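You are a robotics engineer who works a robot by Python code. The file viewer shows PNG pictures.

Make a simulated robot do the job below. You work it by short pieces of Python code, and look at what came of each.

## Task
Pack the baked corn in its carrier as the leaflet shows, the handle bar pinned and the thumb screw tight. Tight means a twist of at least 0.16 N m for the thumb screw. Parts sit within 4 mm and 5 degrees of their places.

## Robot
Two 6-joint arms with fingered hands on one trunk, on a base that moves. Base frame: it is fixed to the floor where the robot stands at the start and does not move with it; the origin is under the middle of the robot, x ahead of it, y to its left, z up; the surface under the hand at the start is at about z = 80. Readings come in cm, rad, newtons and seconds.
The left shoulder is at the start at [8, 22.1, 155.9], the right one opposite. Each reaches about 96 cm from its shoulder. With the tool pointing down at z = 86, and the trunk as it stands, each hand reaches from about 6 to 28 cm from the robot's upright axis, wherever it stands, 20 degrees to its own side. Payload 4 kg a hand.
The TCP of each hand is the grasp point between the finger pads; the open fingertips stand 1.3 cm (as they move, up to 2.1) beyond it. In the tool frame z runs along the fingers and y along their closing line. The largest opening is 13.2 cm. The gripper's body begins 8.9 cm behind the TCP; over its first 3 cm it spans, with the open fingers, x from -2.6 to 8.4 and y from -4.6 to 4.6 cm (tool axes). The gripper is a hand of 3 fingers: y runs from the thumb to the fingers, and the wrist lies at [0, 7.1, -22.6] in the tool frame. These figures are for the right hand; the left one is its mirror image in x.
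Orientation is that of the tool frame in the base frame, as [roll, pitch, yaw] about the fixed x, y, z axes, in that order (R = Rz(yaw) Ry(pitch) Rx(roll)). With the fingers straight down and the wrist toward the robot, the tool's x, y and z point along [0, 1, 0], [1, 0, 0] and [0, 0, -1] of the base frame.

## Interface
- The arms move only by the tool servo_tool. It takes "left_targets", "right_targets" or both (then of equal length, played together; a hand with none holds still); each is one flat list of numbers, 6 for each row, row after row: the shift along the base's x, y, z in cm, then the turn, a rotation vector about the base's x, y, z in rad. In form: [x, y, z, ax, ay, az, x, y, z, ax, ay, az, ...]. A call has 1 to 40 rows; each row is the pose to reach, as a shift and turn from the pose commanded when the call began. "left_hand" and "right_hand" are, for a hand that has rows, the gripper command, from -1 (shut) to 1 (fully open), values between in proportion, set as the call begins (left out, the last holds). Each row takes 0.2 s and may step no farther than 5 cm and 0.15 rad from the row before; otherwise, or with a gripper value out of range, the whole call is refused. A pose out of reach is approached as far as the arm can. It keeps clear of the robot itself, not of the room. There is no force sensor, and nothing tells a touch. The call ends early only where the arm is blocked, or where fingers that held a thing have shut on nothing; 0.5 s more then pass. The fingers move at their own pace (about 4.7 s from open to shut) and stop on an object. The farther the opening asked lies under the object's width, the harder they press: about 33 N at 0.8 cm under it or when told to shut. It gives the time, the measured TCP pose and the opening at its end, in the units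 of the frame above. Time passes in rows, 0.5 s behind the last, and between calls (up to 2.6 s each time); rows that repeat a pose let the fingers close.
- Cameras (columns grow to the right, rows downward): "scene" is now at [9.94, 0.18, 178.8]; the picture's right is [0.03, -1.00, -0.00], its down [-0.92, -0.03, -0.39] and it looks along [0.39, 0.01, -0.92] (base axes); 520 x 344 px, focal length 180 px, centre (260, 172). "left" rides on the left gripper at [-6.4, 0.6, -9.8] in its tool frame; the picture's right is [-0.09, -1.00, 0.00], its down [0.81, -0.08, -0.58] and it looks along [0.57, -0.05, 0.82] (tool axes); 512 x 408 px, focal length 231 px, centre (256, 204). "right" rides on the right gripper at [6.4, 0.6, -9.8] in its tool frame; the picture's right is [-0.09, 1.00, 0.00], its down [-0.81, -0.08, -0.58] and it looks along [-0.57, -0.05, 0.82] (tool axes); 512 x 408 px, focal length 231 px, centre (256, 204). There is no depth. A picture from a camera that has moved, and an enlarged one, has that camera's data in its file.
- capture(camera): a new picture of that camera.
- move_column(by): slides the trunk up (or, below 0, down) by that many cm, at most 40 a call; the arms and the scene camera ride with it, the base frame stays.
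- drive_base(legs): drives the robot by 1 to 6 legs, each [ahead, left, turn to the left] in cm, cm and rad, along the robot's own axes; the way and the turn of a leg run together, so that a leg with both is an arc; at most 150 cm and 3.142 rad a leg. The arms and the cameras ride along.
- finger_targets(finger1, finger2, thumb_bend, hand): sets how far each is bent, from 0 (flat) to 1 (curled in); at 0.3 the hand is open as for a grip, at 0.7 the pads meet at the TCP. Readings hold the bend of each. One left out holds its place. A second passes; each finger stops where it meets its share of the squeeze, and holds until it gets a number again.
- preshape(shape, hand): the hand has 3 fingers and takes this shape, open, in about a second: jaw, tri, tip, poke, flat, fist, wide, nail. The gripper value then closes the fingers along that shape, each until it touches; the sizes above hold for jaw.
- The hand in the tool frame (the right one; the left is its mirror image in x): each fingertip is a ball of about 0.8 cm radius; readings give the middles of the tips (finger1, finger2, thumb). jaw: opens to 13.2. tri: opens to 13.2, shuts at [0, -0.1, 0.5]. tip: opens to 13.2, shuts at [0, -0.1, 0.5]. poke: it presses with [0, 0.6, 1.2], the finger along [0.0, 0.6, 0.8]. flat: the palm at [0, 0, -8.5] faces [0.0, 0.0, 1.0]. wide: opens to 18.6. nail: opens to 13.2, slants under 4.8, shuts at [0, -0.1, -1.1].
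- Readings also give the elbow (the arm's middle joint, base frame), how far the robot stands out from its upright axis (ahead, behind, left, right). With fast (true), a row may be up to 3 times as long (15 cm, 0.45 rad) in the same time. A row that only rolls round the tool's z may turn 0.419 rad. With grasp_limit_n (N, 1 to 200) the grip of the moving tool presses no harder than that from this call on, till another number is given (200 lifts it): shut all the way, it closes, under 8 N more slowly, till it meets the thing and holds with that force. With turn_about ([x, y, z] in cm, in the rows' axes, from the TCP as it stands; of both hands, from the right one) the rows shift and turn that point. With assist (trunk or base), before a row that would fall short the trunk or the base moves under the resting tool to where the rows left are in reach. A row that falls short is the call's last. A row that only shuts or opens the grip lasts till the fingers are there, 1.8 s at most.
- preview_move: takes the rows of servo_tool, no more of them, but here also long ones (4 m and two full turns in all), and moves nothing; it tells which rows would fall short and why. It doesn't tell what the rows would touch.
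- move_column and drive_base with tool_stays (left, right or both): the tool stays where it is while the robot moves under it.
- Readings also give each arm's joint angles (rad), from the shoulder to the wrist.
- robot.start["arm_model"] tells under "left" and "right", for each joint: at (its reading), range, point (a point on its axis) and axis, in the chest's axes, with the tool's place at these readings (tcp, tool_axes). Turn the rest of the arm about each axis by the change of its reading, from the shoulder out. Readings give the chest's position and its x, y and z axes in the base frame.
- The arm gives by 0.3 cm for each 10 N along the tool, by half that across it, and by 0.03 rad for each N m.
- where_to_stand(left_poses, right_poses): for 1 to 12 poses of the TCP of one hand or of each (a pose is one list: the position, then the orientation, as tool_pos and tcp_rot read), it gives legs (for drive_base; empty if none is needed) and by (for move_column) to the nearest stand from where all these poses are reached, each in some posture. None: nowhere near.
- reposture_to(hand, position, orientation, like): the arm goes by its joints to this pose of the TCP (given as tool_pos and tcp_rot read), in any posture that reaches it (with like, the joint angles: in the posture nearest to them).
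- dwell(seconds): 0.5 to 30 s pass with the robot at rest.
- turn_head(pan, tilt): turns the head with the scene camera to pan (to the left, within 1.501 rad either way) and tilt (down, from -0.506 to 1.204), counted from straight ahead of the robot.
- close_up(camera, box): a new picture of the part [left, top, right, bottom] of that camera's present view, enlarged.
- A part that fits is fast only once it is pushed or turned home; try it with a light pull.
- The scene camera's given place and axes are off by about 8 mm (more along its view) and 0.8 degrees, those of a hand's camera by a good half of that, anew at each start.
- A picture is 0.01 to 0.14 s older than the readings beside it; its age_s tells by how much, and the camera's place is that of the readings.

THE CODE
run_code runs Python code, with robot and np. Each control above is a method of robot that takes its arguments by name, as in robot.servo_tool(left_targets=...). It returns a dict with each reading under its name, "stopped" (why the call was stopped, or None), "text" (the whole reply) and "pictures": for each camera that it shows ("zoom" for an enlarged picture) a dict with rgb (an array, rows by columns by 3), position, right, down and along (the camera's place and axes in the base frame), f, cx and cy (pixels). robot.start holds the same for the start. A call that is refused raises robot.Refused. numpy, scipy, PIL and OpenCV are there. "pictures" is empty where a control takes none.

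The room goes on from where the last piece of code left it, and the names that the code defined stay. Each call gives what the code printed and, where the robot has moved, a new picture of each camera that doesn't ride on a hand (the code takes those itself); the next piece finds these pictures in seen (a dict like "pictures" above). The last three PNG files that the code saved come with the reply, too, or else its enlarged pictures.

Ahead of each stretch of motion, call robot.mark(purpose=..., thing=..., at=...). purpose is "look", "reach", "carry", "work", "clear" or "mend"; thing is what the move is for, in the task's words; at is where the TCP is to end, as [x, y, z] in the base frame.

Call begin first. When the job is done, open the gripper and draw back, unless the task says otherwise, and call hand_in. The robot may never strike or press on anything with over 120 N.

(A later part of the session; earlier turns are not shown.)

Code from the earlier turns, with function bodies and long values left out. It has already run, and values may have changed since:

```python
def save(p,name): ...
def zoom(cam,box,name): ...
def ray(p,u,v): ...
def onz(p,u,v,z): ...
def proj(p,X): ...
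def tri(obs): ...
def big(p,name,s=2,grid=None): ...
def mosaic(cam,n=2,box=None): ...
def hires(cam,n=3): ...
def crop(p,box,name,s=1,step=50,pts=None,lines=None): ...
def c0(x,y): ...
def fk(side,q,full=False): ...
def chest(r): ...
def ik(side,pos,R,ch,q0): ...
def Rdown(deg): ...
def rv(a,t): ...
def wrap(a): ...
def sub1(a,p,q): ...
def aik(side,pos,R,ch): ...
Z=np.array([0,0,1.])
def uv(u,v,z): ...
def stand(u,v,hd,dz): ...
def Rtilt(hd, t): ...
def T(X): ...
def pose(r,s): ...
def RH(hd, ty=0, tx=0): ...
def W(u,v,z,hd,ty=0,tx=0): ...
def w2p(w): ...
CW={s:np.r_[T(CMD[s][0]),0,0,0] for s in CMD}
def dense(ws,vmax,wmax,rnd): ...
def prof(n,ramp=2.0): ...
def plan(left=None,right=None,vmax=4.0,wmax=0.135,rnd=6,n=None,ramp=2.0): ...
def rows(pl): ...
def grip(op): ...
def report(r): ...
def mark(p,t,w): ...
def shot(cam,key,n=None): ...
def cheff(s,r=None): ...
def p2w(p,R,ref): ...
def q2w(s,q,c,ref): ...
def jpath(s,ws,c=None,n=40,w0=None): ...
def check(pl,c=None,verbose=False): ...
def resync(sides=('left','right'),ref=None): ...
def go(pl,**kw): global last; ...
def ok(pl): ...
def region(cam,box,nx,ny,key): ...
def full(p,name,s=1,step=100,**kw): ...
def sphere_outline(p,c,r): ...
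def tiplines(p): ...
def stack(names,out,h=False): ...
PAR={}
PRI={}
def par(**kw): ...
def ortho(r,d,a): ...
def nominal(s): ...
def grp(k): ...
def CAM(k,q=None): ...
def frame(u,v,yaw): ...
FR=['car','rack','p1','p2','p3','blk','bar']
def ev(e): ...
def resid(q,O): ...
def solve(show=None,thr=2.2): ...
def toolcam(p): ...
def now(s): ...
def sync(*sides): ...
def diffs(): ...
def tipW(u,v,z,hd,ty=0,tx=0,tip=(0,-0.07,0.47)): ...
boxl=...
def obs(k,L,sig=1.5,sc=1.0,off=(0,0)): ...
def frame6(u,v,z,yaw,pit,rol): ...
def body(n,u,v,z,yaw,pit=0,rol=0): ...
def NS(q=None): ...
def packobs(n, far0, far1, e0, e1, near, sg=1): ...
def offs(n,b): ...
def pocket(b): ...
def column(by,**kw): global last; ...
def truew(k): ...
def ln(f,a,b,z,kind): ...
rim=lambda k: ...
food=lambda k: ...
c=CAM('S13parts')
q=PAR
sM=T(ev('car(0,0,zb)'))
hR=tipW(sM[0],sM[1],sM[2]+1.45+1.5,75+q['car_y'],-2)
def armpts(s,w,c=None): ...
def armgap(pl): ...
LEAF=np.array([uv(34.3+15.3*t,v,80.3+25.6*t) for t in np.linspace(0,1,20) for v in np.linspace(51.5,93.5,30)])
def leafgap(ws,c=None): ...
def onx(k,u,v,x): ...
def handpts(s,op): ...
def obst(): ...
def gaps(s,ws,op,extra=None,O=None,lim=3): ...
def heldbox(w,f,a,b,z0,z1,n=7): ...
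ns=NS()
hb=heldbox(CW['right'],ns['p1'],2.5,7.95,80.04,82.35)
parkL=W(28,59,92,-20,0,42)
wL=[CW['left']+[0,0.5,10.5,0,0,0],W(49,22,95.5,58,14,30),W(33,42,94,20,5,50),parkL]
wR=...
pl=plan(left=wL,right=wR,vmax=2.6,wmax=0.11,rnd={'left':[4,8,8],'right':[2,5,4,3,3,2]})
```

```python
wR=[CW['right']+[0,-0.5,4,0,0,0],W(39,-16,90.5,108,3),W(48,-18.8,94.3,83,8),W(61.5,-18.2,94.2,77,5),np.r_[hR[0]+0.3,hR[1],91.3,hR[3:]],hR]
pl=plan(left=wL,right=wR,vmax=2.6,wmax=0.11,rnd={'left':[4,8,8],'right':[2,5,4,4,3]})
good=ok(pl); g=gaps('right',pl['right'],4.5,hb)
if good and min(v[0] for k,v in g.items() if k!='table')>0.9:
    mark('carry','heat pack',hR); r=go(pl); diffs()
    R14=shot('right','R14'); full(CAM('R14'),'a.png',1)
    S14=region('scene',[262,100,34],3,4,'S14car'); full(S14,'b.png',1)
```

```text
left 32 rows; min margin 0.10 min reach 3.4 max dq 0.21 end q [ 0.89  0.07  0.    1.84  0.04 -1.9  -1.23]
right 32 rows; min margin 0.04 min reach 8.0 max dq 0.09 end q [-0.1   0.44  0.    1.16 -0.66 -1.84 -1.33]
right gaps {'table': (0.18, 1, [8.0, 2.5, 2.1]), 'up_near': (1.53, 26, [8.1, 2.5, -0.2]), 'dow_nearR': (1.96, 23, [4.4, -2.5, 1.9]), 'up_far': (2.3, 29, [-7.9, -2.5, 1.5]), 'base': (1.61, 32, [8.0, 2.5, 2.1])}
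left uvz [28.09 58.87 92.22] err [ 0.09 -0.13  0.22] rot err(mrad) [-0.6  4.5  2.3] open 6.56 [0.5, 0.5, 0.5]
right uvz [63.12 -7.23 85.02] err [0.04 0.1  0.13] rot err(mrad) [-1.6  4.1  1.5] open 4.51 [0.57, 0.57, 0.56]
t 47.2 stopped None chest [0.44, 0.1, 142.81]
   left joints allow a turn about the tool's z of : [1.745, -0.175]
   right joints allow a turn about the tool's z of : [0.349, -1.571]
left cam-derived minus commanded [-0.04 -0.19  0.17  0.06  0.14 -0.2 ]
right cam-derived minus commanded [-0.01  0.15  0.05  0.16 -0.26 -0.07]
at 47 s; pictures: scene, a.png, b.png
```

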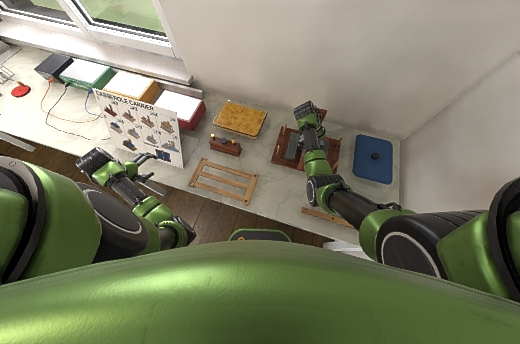

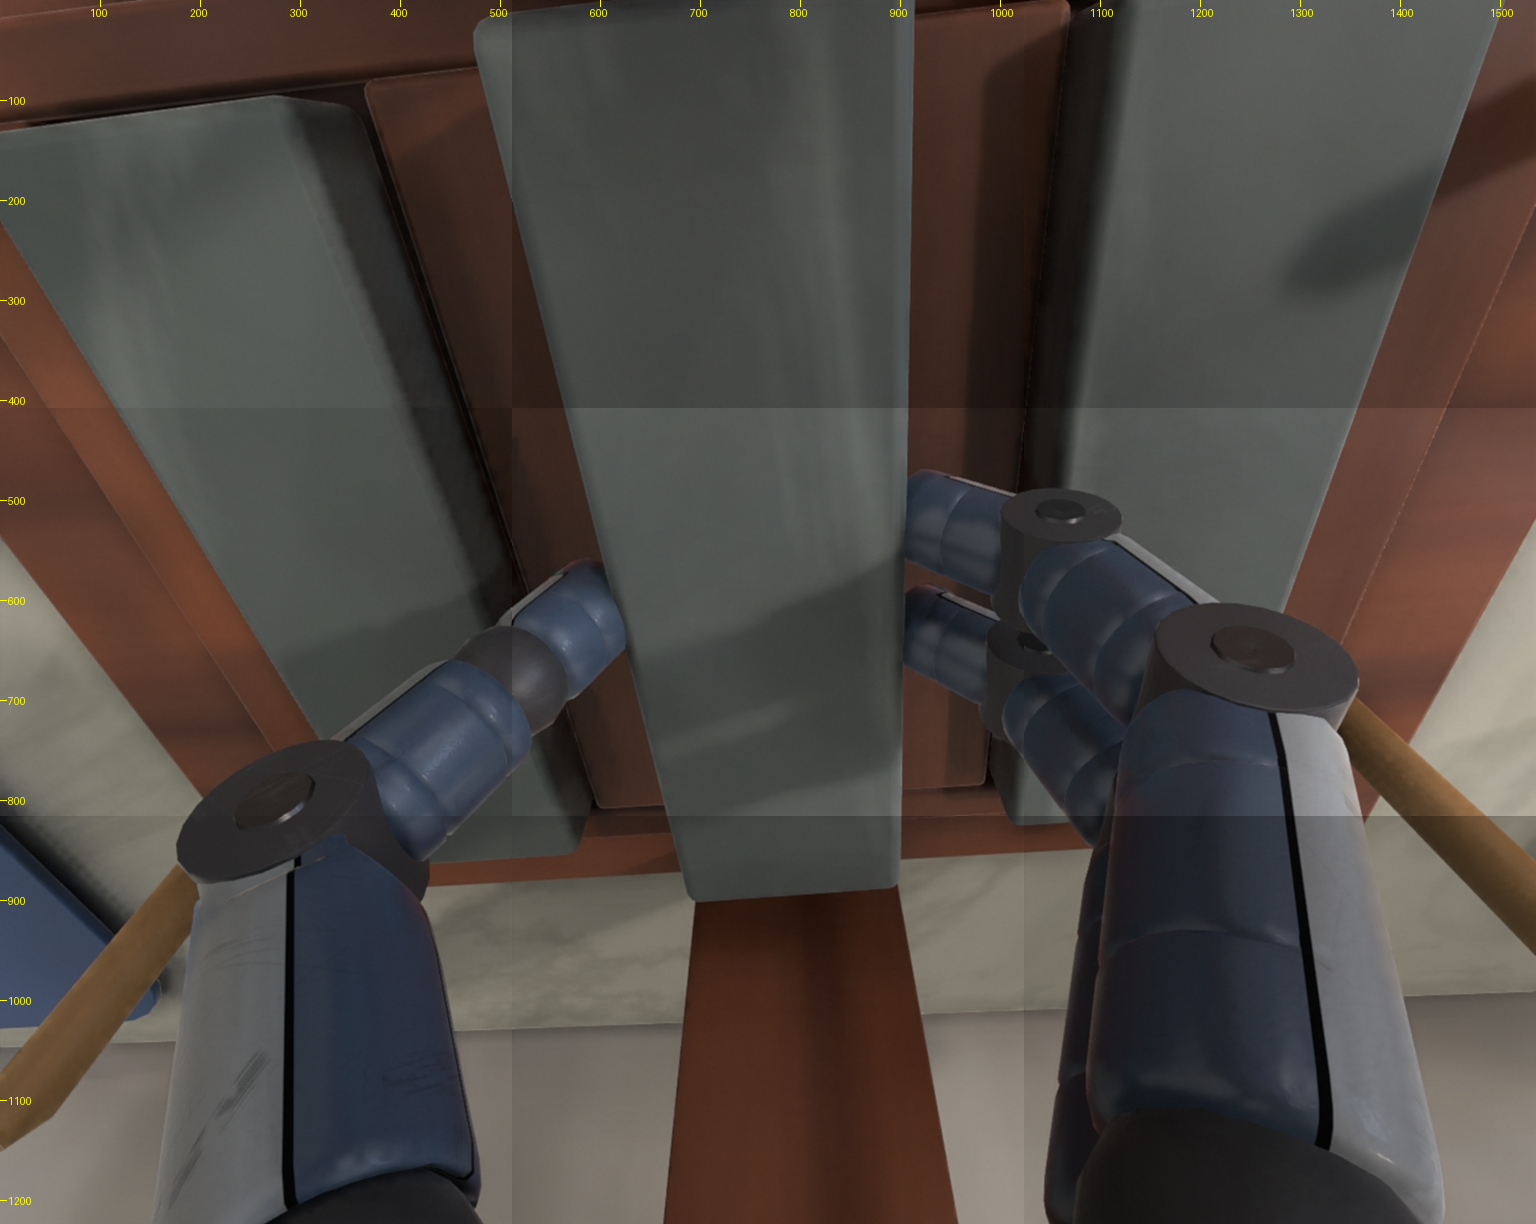

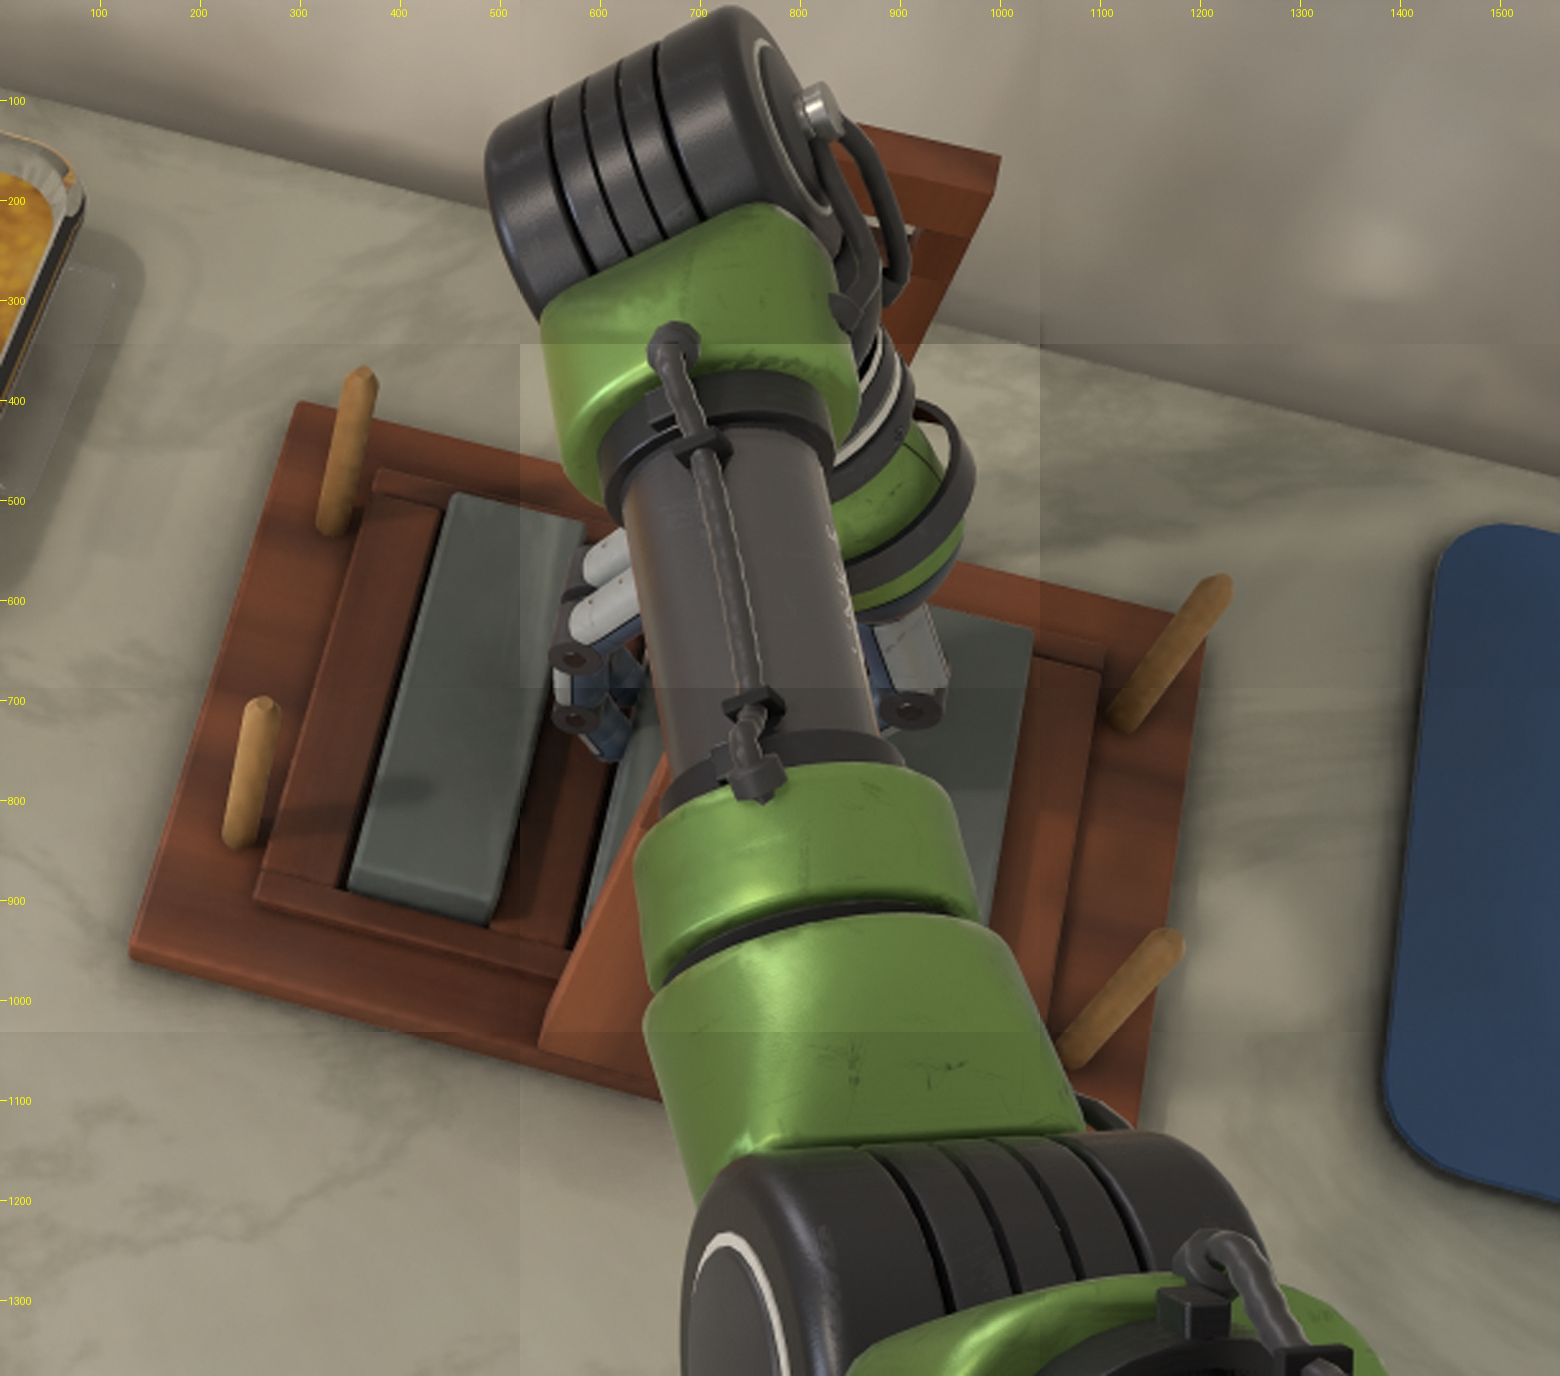

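```python
body('h14',63,-7.4,84.2,-89.4); PRI['h14_p']=(0,1.5); PRI['h14_r']=(0,0.5)
obs('R14',[('car(ai,-b2,zf)',599,808),('car(ai,b2,zf)',985,785),('car(-ai,-b2,zf)',362,79,4),('car(-ai,b2,zf)',1070,-3,4),('(car(A,-B,zb),car(-A,-B,zb))',0,535,3),('(car(A,B,zb),car(-A,B,zb))',1535,518,3),('(car(A,B,zb),car(A,-B,zb))',440,887),('(car(A,B,zb),car(A,-B,zb))',1080,849),
 ('(car(Ai,-wb,zb),car(Ai,-wb,90))',663,1223),('(car(Ai,wb,zb),car(Ai,wb,90))',958,1223),('(car(ai,bo,zf),car(-ai,bo,zf))',1535,208,3)]+packobs('h14',(690,902),(899,886),(474,52),(914,0),(540,9)),2)
obs('S14car',[('car(A,B,zb)',297,400),('car(A,-wb,zu)',1002,156),('car(Ai,-wb,zu)',994,197),('car(da,db,zd)',363,371),('car(-da,db,zd)',262,704),('car(da,-db,zd)',1221,581),('car(-da,-db,zd)',1172,936),('car(ao,bo,zf)',379,467),('car(ao,-bo,zf)',1107,648),('car(ai,b3,zf)',440,508),('car(-ao,bo,zf)',253,896)],2)
solve(show=r'^(h14|R14|car)')
d,dy=offs('h14',0)
w=CW['right']+[d[0],d[1],d[2]+0.2,dy,0,0]
if np.abs(d[:2]).max()<0.4:
    mark('carry','heat pack',w); r=go(plan(right=[w+[0,0,0.9,0,0,0],w],vmax=0.7,rnd=0.3)); diffs()
    R15=shot('right','R15'); ns=NS(); q=PAR
    full(CAM('R15'),'a.png',1,lines=boxl(pocket(0),q['pw'],q['plen'],q['zb']+2*ns['ph']-.15,q['zb'])[:1])
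```

```text
rms 0.5984864564620236
  big S2car car(-A,B,zb) [ 1.83 -5.  ]
  big S2parts p1(-pw,-plen,zp) [ 3.04 -7.06]
  big S2parts car(-A,B,zb) [ 2.29 -5.99]
  big R5 (pd(-pw,plen,-ph+.15),pd(-pw,-plen,-ph+.15)) [9.2 0. ]
  big R6 car(-da,-db,zb) [-13.76  -2.7 ]
car_u=63.07(0.04); car_v=-7.39(0.03); car_y=0.53(0.06); h14_u=62.88(0.06); h14_v=-7.35(0.05); h14_z=84.30(0.13); h14_y=-89.36(0.21); h14_p=-0.82(0.91); h14_r=-0.03(0.35); R14_t0=-0.12(0.05); R14_r0=0.0002(0.0017); R14_t1=-0.00(0.05); R14_r1=-0.0014(0.0018); R14_t2=-0.06(0.04); R14_r2=-0.0010(0.0015)
needed shift [ 0.19 -0.04 -1.7 ] yaw -0.10507534062040236
left uvz [28.11 58.85 92.22] err [ 0.11 -0.15  0.22] rot err(mrad) [-0.6  4.5  2.3] open 6.56 [0.5, 0.5, 0.5]
right uvz [63.1  -7.26 83.46] err [-0.17  0.11  0.07] rot err(mrad) [-2.6  3.1  5.3] open 4.51 [0.57, 0.57, 0.56]
t 49.0 stopped None chest [0.43, 0.11, 142.82]
   right joints allow a turn about the tool's z of : [0.524, -1.571]
left cam-derived minus commanded [-0.03 -0.21  0.16  0.05  0.15 -0.19]
right cam-derived minus commanded [-0.07  0.01  0.07  0.2  -0.26 -0.14]
at 49 s; pictures: scene, a.png
```

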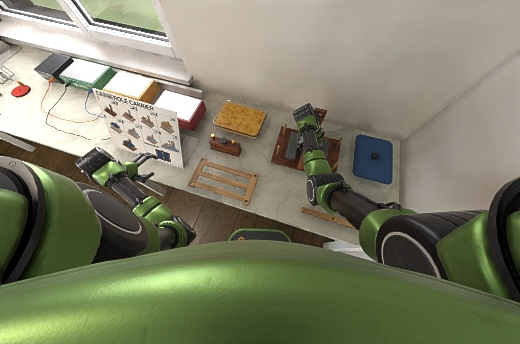

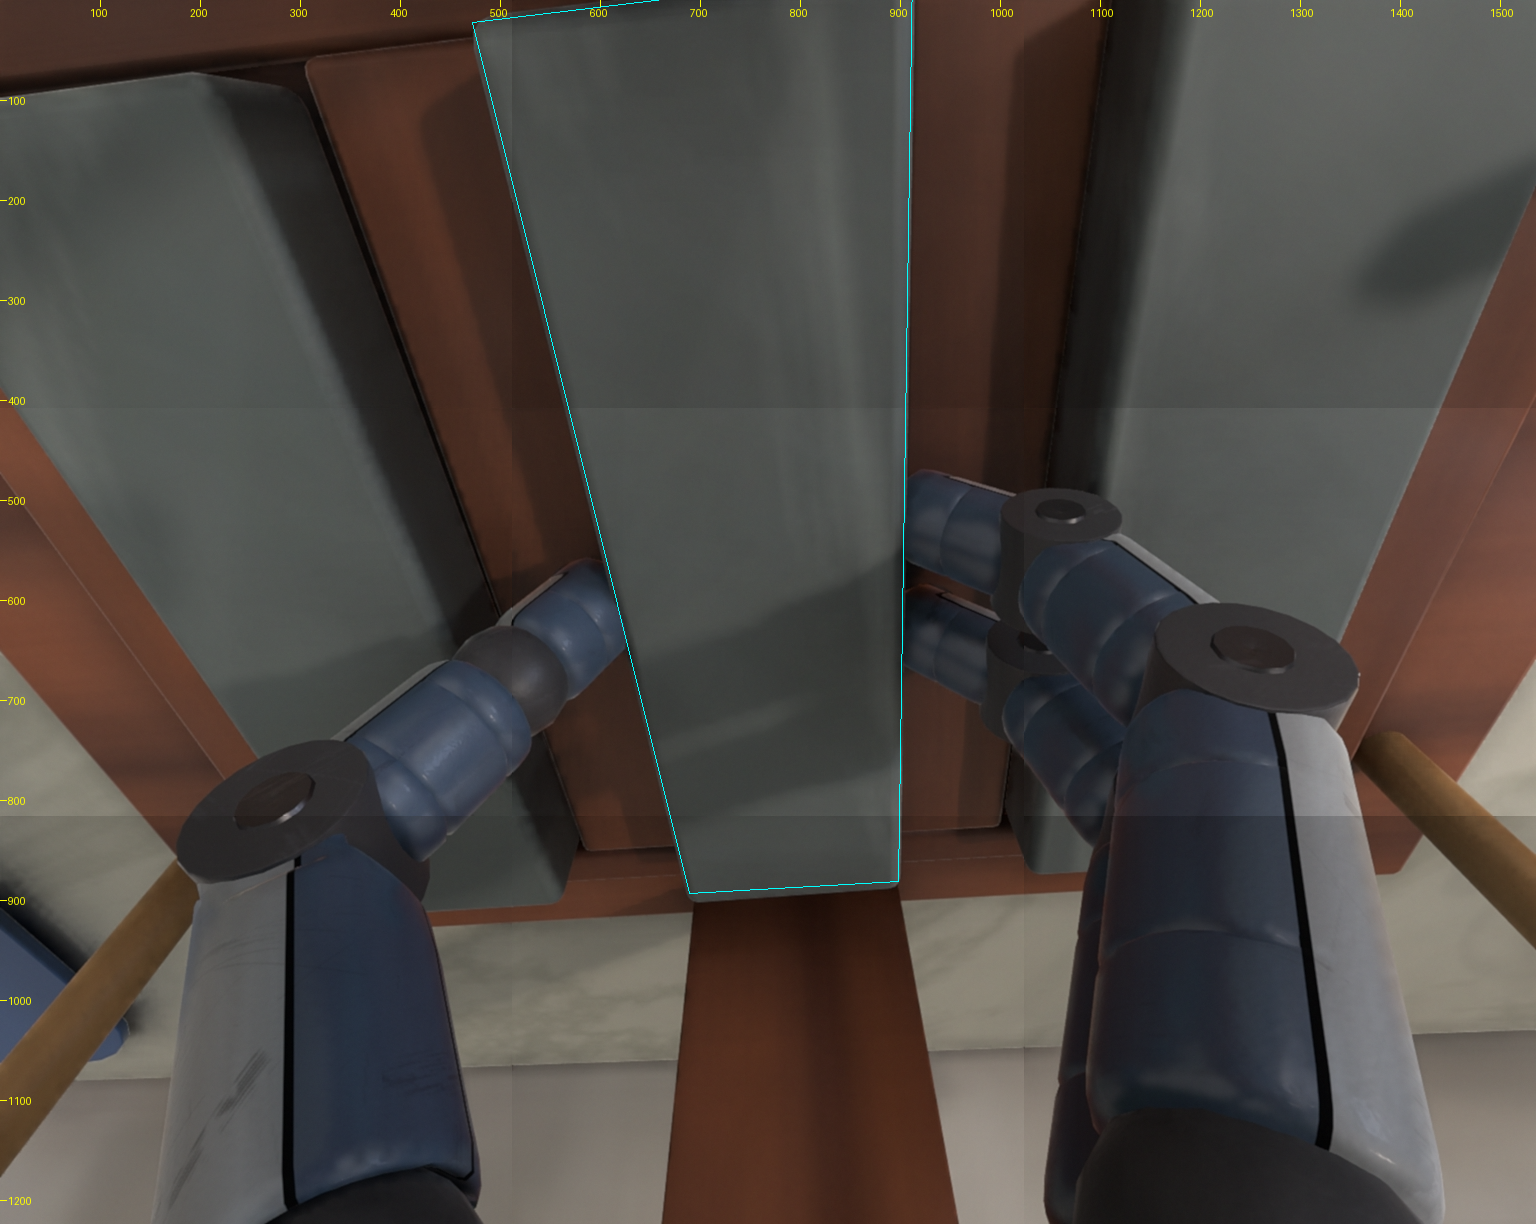

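```python
q=PAR
hK=W(q['rack_u'],q['rack_v'],86.5,165+q['rack_y'])
pl=plan(right=[CW['right']+[0,0.3,6.5,0,0,0],W(62,5,95,100,6),W(46,20,94,145,3),hK],vmax=3.8,wmax=0.13,rnd=[3,6,8])
good=ok(pl); g=gaps('right',pl['right'],5.8); print(armgap(pl).min())
if good and min(v[0] for k,v in g.items() if k not in('table','base'))>0.9:
    mark('clear','heat pack',CW['right']); r=go({'right':[CW['right']]},right_hand=grip(5.7))
    mark('reach','rack',hK-[0,0,5,0,0,0]); r=go(pl)
    if not r['bad']:
        last=robot.preshape(shape='wide',hand='right'); report(last); print(last['right_fingertips']); diffs()
        R16=shot('right','R16'); full(CAM('R16'),'a.png',1)
        S16=region('scene',[262,100,34],3,4,'S16car'); full(S16,'b.png',1)
```

```text
right 18 rows; min margin 0.07 min reach 7.5 max dq 0.10 end q [-1.03  0.34  0.    1.36 -0.67 -1.5  -1.85]
right gaps {'up_near': (1.68, 4, [7.0, 0.6, -10.7]), 'base': (0.77, 1, [-1.2, 3.7, 0.5]), 'table': (2.23, 1, [-1.2, 3.7, 0.5])}
8.2
left uvz [28.08 58.85 92.22] err [ 0.08 -0.15  0.22] rot err(mrad) [-0.7  3.5  2.3] open 6.56 [0.5, 0.5, 0.5]
right uvz [63.09 -7.36 83.52] err [-0.17  0.01  0.13] rot err(mrad) [-3.6  3.1  5.4] open 5.61 [0.53, 0.53, 0.53]
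t 50.3 stopped None chest [0.36, 0.09, 142.89]
   right joints allow a turn about the tool's z of : [0.524, -1.571]
left uvz [28.09 58.87 92.22] err [ 0.09 -0.13  0.22] rot err(mrad) [-0.7  3.5  2.3] open 6.56 [0.5, 0.5, 0.5]
right uvz [34.51 29.18 86.6 ] err [ 0.06 -0.1   0.1 ] rot err(mrad) [-2.  -2.6 -2.3] open 5.68 [0.53, 0.53, 0.52]
t 54.5 stopped None chest [0.21, 0.21, 142.83]
   right joints allow a turn about the tool's z of : [0.873, -1.047]
left uvz [28.08 58.88 92.21] err [ 0.08 -0.12  0.21] rot err(mrad) [-0.7  3.5  2.3] open 6.56 [0.5, 0.5, 0.5]
right uvz [34.5  29.17 86.6 ] err [ 0.05 -0.1   0.1 ] rot err(mrad) [-1.  -2.6 -2.3] open 18.52 [0.03, 0.04, 0.18]
t 55.4 stopped None chest [0.21, 0.22, 142.83]
[[1.24, 10.05, -1.08], [-1.28, 10.05, -1.15], [-0.01, -10.15, -1.31]]
left cam-derived minus commanded [-0.06 -0.17  0.16  0.05  0.17 -0.17]
right cam-derived minus commanded [ 0.01 -0.01  0.12 -0.12 -0.02 -0.05]
at 55 s; pictures: scene, a.png, b.png
```

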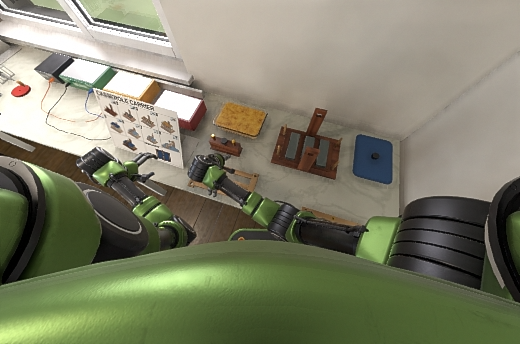

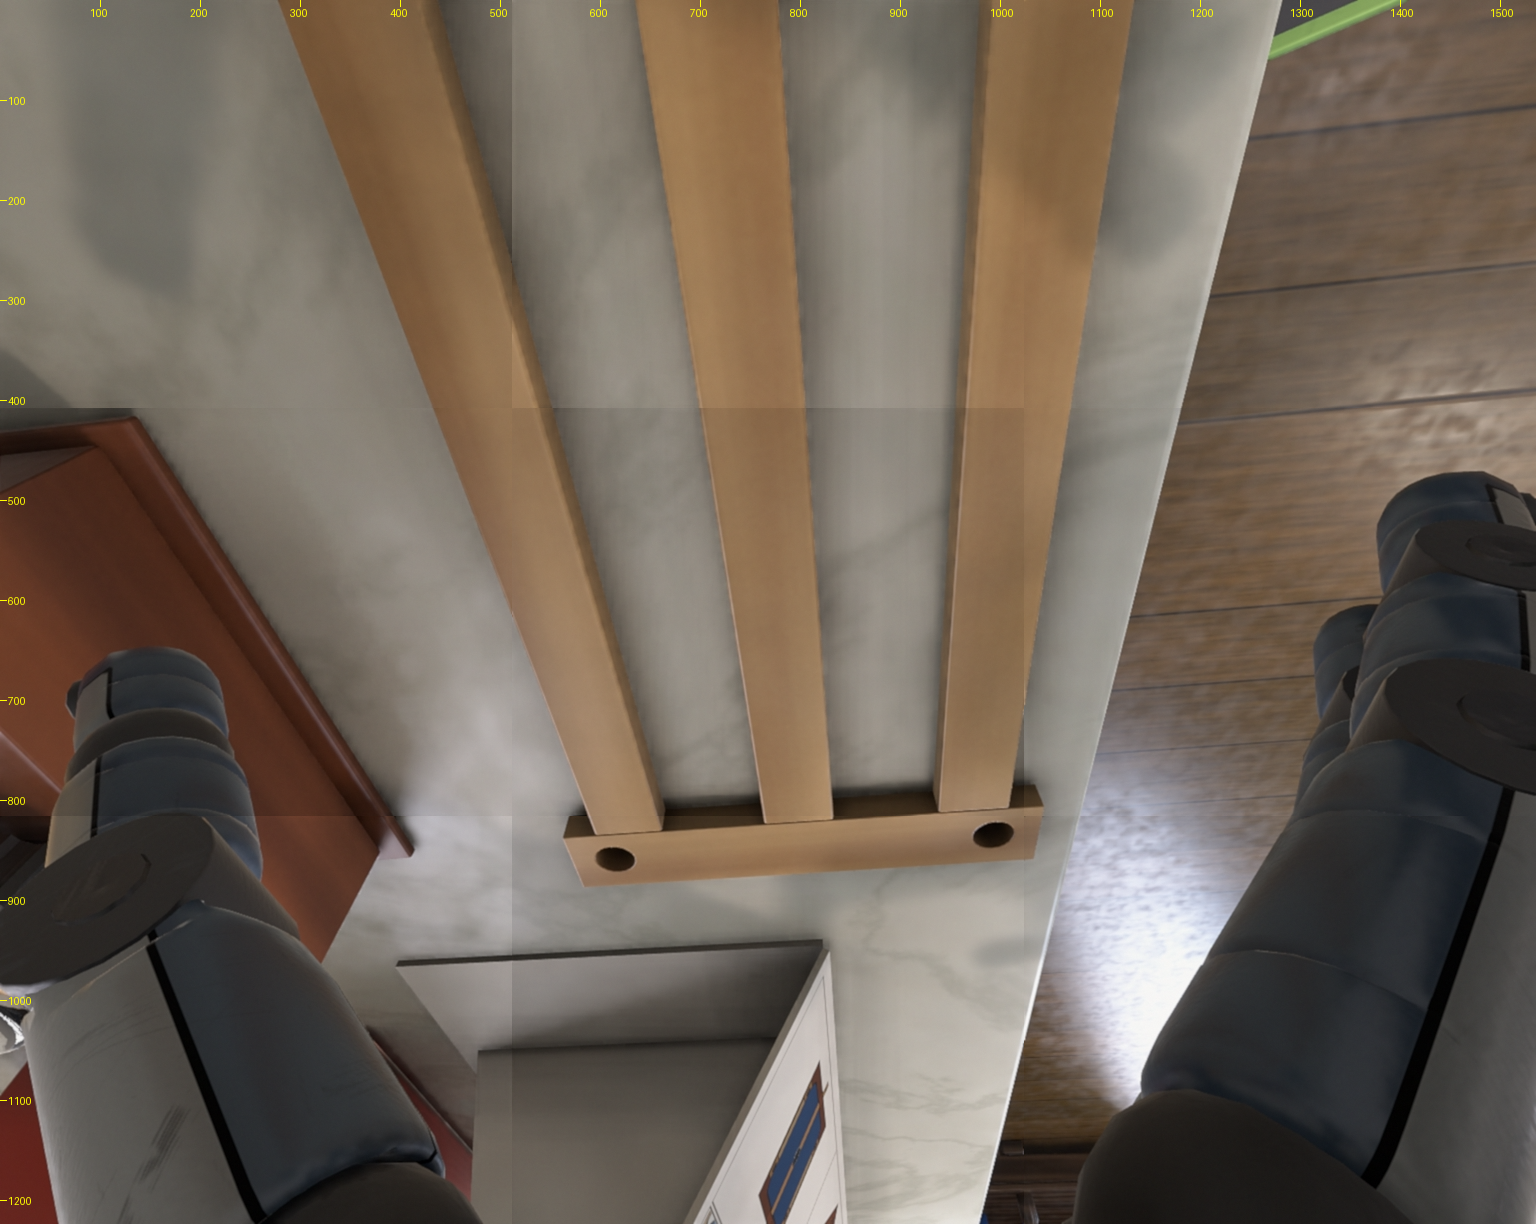

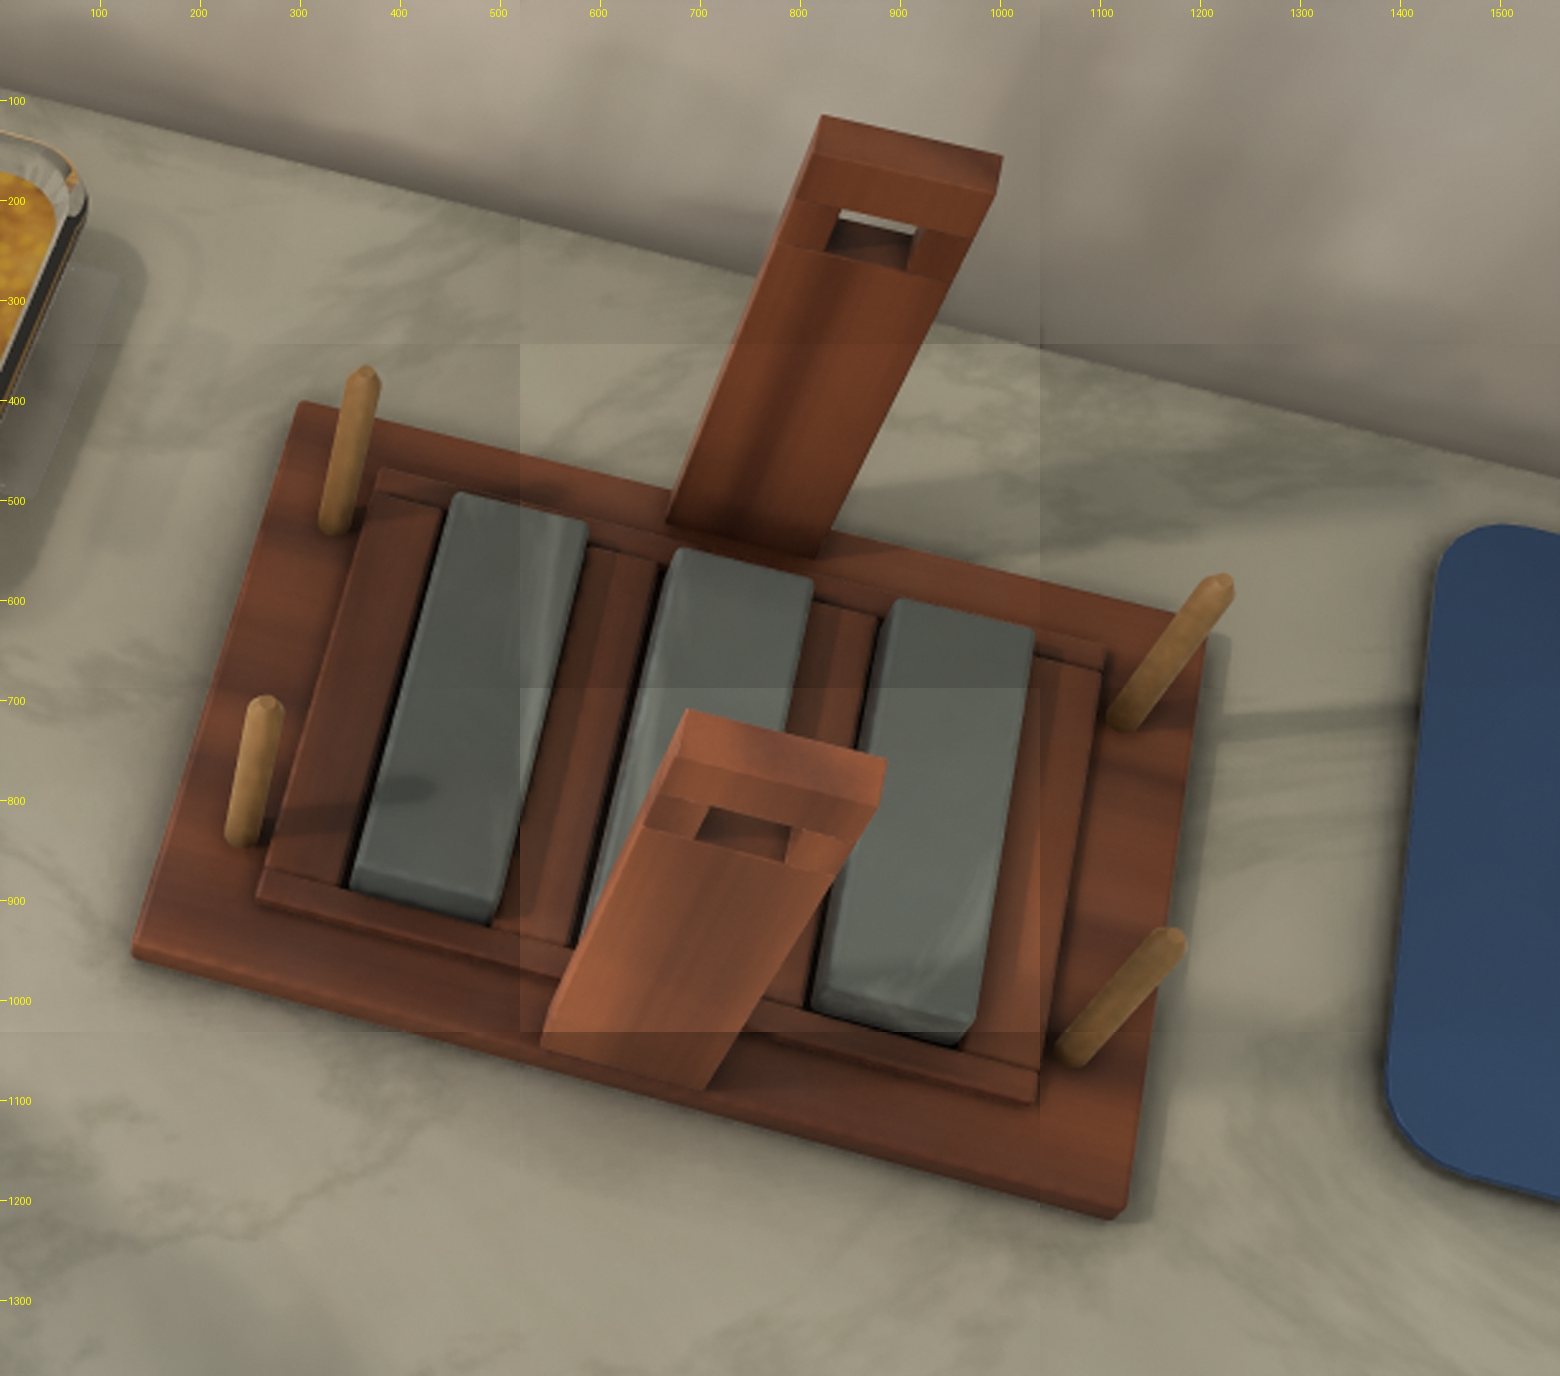

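```python
obs('R16',[('rack(da,db,zr)',615,859),('rack(-da,db,zr)',993,834.5),('rack(ra,rb,zr)',584,887),('rack(-ra,rb,zr)',1034,858),('rack(ra,rbi,zr)',564,838),('rack(ra,rbi,zt)',568,816),('rack(-ra,rbi,zr)',1043,805),('rack(-ra,rbi,zt)',1035,785),('rack(sl1,rbi,zr)',765,824),('rack(-sl1,rbi,zr)',833,819),
 ('(rack(sl3,rbi,zr),rack(sl3,-5,zr))',279,0),('(rack(-sl3,rbi,zr),rack(-sl3,-5,zr))',1134,0),('(rack(sl1,rbi,zr),rack(sl1,-5,zr))',636,0),('(rack(-sl1,rbi,zr),rack(-sl1,-5,zr))',778,0),('uv(st_u,st_v,zt+.3)',396,967),('blk(-kpa,kpb,zt)',414,849),('blk(-kpa,-kpb,zt)',139,415,3)],2)
obs('S16car',[('car(A,wb,zu)',822,114),('car(A,-wb,zu)',1003,156),('car(Ai,sw,s1)',840,209),('car(Ai,-sw,s1)',917,226),('car(Ai,sw,s0)',824,251),('car(Ai,-sw,s0)',908,271,3),('car(-Ai,wb,zu)',687,708),('car(-Ai,-wb,zu)',887,758),('car(-A,-wb,zu)',880,809),('car(-A,sw,s1)',710,805),('car(-A,sw,s0)',694,839),('car(-A,-sw,s0)',783,862),('car(da,db,zd)',366,370),('car(-da,db,zd)',266,703),('car(da,-db,zd)',1222,580),('car(-da,-db,zd)',1174,935),('car(A,B,zb)',299,400),('car(Ai,wb,zb)',665,522)],2)
solve(show=r'^(rack|R16|car|z[rtbu]|s[w01]|Ai|A$|sl)')
q=PAR; eR=truew('R16')-CW['right']; print(eR)
gw=lambda op: op/18.6*2-1
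w=W(q['rack_u']-0.05,q['rack_v'],82.6,165+q['rack_y'])-eR*[1,1,1,1,0,0]
mark('reach','rack',w-[0,0,1.5,0,0,0]); r=go(plan(right=[w],vmax=1.6),right_hand=gw(15.2)); diffs(); print(r['right_fingertips'])
R17=shot('right','R17'); full(CAM('R17'),'a.png',1)
```

```text
rms 0.6039592727709755
  big S2car car(-A,B,zb) [ 1.7  -5.21]
  big S2parts p1(-pw,-plen,zp) [ 2.97 -6.97]
  big S2parts car(-A,B,zb) [ 2.17 -6.2 ]
  big R5 (pd(-pw,plen,-ph+.15),pd(-pw,-plen,-ph+.15)) [9.34 0.  ]
  big R6 car(-da,-db,zb) [-13.42  -2.8 ]
  big S16car car(Ai,-sw,s1) [7.45 1.4 ]
zt=80.06(0.12); car_u=63.07(0.04); car_v=-7.38(0.03); car_y=0.51(0.06); A=11.84(0.02); zb=81.47(0.11); Ai=10.31(0.02); zu=100.50(0.11); sw=1.30(0.02); s0=96.58(0.11); s1=98.50(0.11); rack_u=34.47(0.04); rack_v=29.28(0.04); rack_y=-0.75(0.06); zr=80.98(0.11); sl3=7.19(0.02); sl2=4.81(0.03); sl1=1.19(0.02); zbar=81.82(0.13); zrim=85.32(0.23); ztab=85.10(0.20); zred=87.80(0.29); R16_t0=0.05(0.05); R16_r0=0.0008(0.0016); R16_t1=-0.08(0.06); R16_r1=0.0001(0.0015); R16_t2=0.05(0.05); R16_r2=0.0001(0.0013)
[-0.05 -0.05  0.03 -0.12 -0.07 -0.04]
left uvz [28.08 58.88 92.21] err [ 0.08 -0.12  0.21] rot err(mrad) [-0.7  3.5  2.3] open 6.56 [0.5, 0.5, 0.5]
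right uvz [34.57 29.29 82.64] err [ 0.1  -0.03  0.07] rot err(mrad) [-1.  -2.6 -4.4] open 15.52 [0.22, 0.21, 0.32]
t 57.1 stopped None chest [0.21, 0.22, 142.83]
   right joints allow a turn about the tool's z of : [1.571, -1.047]
left cam-derived minus commanded [-0.06 -0.18  0.15  0.05  0.17 -0.17]
right cam-derived minus commanded [-0.01 -0.04  0.14 -0.16 -0.06 -0.1 ]
[[1.23, 8.32, -0.11], [-1.17, 8.39, -0.12], [0.01, -8.47, -0.15]]
at 57 s; pictures: scene, a.png
```

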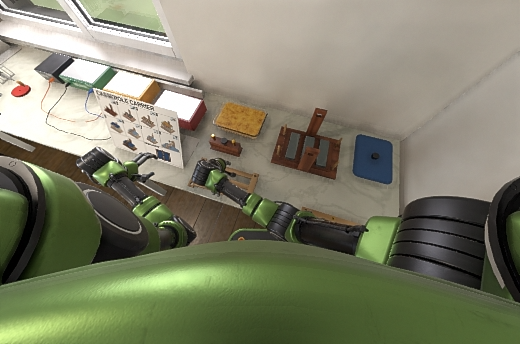

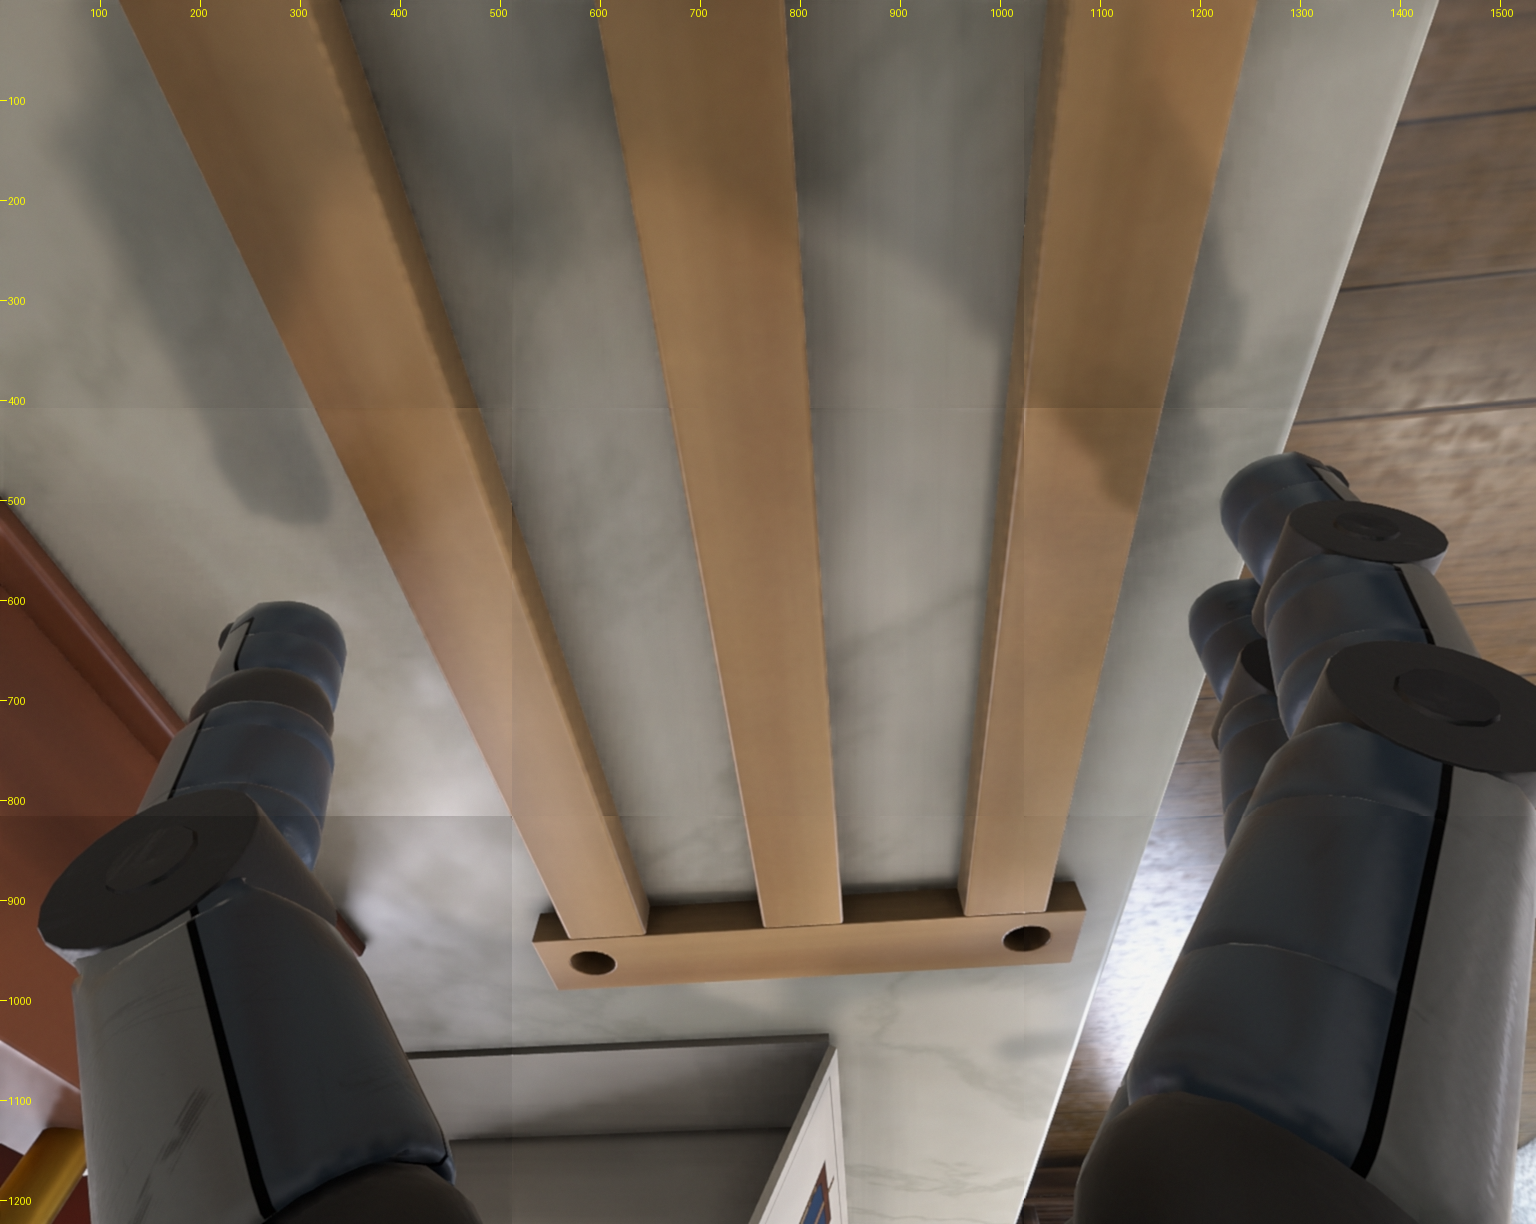

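```python
w=CW['right'].copy(); w[2]=80.83
mark('reach','rack',w); r=go(plan(right=[w],vmax=0.9))
r=go({'right':[CW['right']]},right_hand=-1,grasp_limit_n=20); diffs(); print(r['right_fingertips'])
R18=shot('right','R18'); full(CAM('R18'),'a.png',1)
ns=NS(); hk=np.vstack([heldbox(CW['right'],ns['rack'],7.2,13,80.04,81,9)]+[heldbox(CW['right'],lambda a,b,z:ns['rack'](a,b+sg*14.5,z),8.4,1.5,80.04,81,9) for sg in (1,-1)])
hK=W(q['car_u']-0.05,q['car_v'],92.3,165+q['car_y'])
for wR in ([CW['right']+[0,0,13,0,0,0],W(48,14,103.5,165),np.r_[hK[:2],103.5,hK[3:]],hK],[CW['right']+[0,-1,12.5,0,0,0],W(63,16,93.3,165.5),hK]):
    pl=plan(right=wR,vmax=2.6,rnd=4); print(ok(pl)); gaps('right',pl['right'],15,hk); print(armgap(pl).min())
```

```text
left uvz [28.08 58.88 92.21] err [ 0.08 -0.12  0.21] rot err(mrad) [-0.7  3.5  2.3] open 6.56 [0.5, 0.5, 0.5]
right uvz [34.49 29.38 80.86] err [0.03 0.05 0.03] rot err(mrad) [-2.  -2.6 -4.4] open 15.26 [0.21, 0.21, 0.31]
t 58.5 stopped None chest [0.21, 0.22, 142.83]
   right joints allow a turn about the tool's z of : [4.887, -1.047]
left uvz [28.04 58.87 92.21] err [ 0.04 -0.13  0.21] rot err(mrad) [-0.7  3.5  2.3] open 6.56 [0.5, 0.5, 0.5]
right uvz [34.44 29.32 81.07] err [-0.02 -0.    0.24] rot err(mrad) [-1.  -2.6 -4.4] open 14.42 [0.28, 0.28, 0.31]
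t 60.0 stopped None chest [0.17, 0.21, 142.83]
   right joints allow a turn about the tool's z of : [4.887, -1.047]
left cam-derived minus commanded [-0.08 -0.15  0.22  0.16  0.15 -0.19]
right cam-derived minus commanded [-0.11  0.03  0.28 -0.2  -0.01 -0.1 ]
[[1.18, 7.72, 0.25], [-1.2, 7.72, 0.29], [0.05, -7.91, 0.18]]
right 30 rows; min margin 0.08 min reach 8.5 max dq 0.08 end q [-0.    0.18  0.    1.74 -0.17 -1.24 -2.89]
True
right gaps {'table': (-0.38, 1, [1.2, 8.3, 0.5]), 'up_near': (0.86, 26, [1.2, 8.3, 0.5]), 'up_far': (1.2, 30, [0.0, -8.3, 0.5]), 'dow_farL': (1.51, 30, [-14.0, -6.3, 0.8]), 'dow_farR': (1.51, 30, [13.9, -6.3, 0.8]), 'dow_nearL': (1.51, 30, [-13.8, 6.3, 0.8]), 'dow_nearR': (1.51, 30, [14.8, 6.3, 0.8])}
8.3
right 27 rows; min margin 0.12 min reach 8.6 max dq 0.09 end q [-0.    0.18  0.    1.74 -0.17 -1.24 -2.89]
True
right gaps {'table': (-0.37, 1, [1.2, 8.3, 0.5]), 'pinL': (2.53, 10, [-15.6, -8.4, 0.8]), 'pinR': (2.49, 17, [-13.0, 8.4, 0.8]), 'dow_nearL': (1.51, 27, [-13.8, 6.3, 0.8]), 'dow_farL': (1.51, 27, [-14.0, -6.3, 0.8]), 'up_far': (1.17, 25, [0.0, -8.3, 0.5]), 'up_near': (1.1, 27, [-1.2, 8.3, 0.5]), 'dow_farR': (1.51, 27, [13.9, -6.3, 0.8]), 'dow_nearR': (1.51, 27, [14.8, 6.3, 0.8])}
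8.4
at 60 s; pictures: scene, a.png
```

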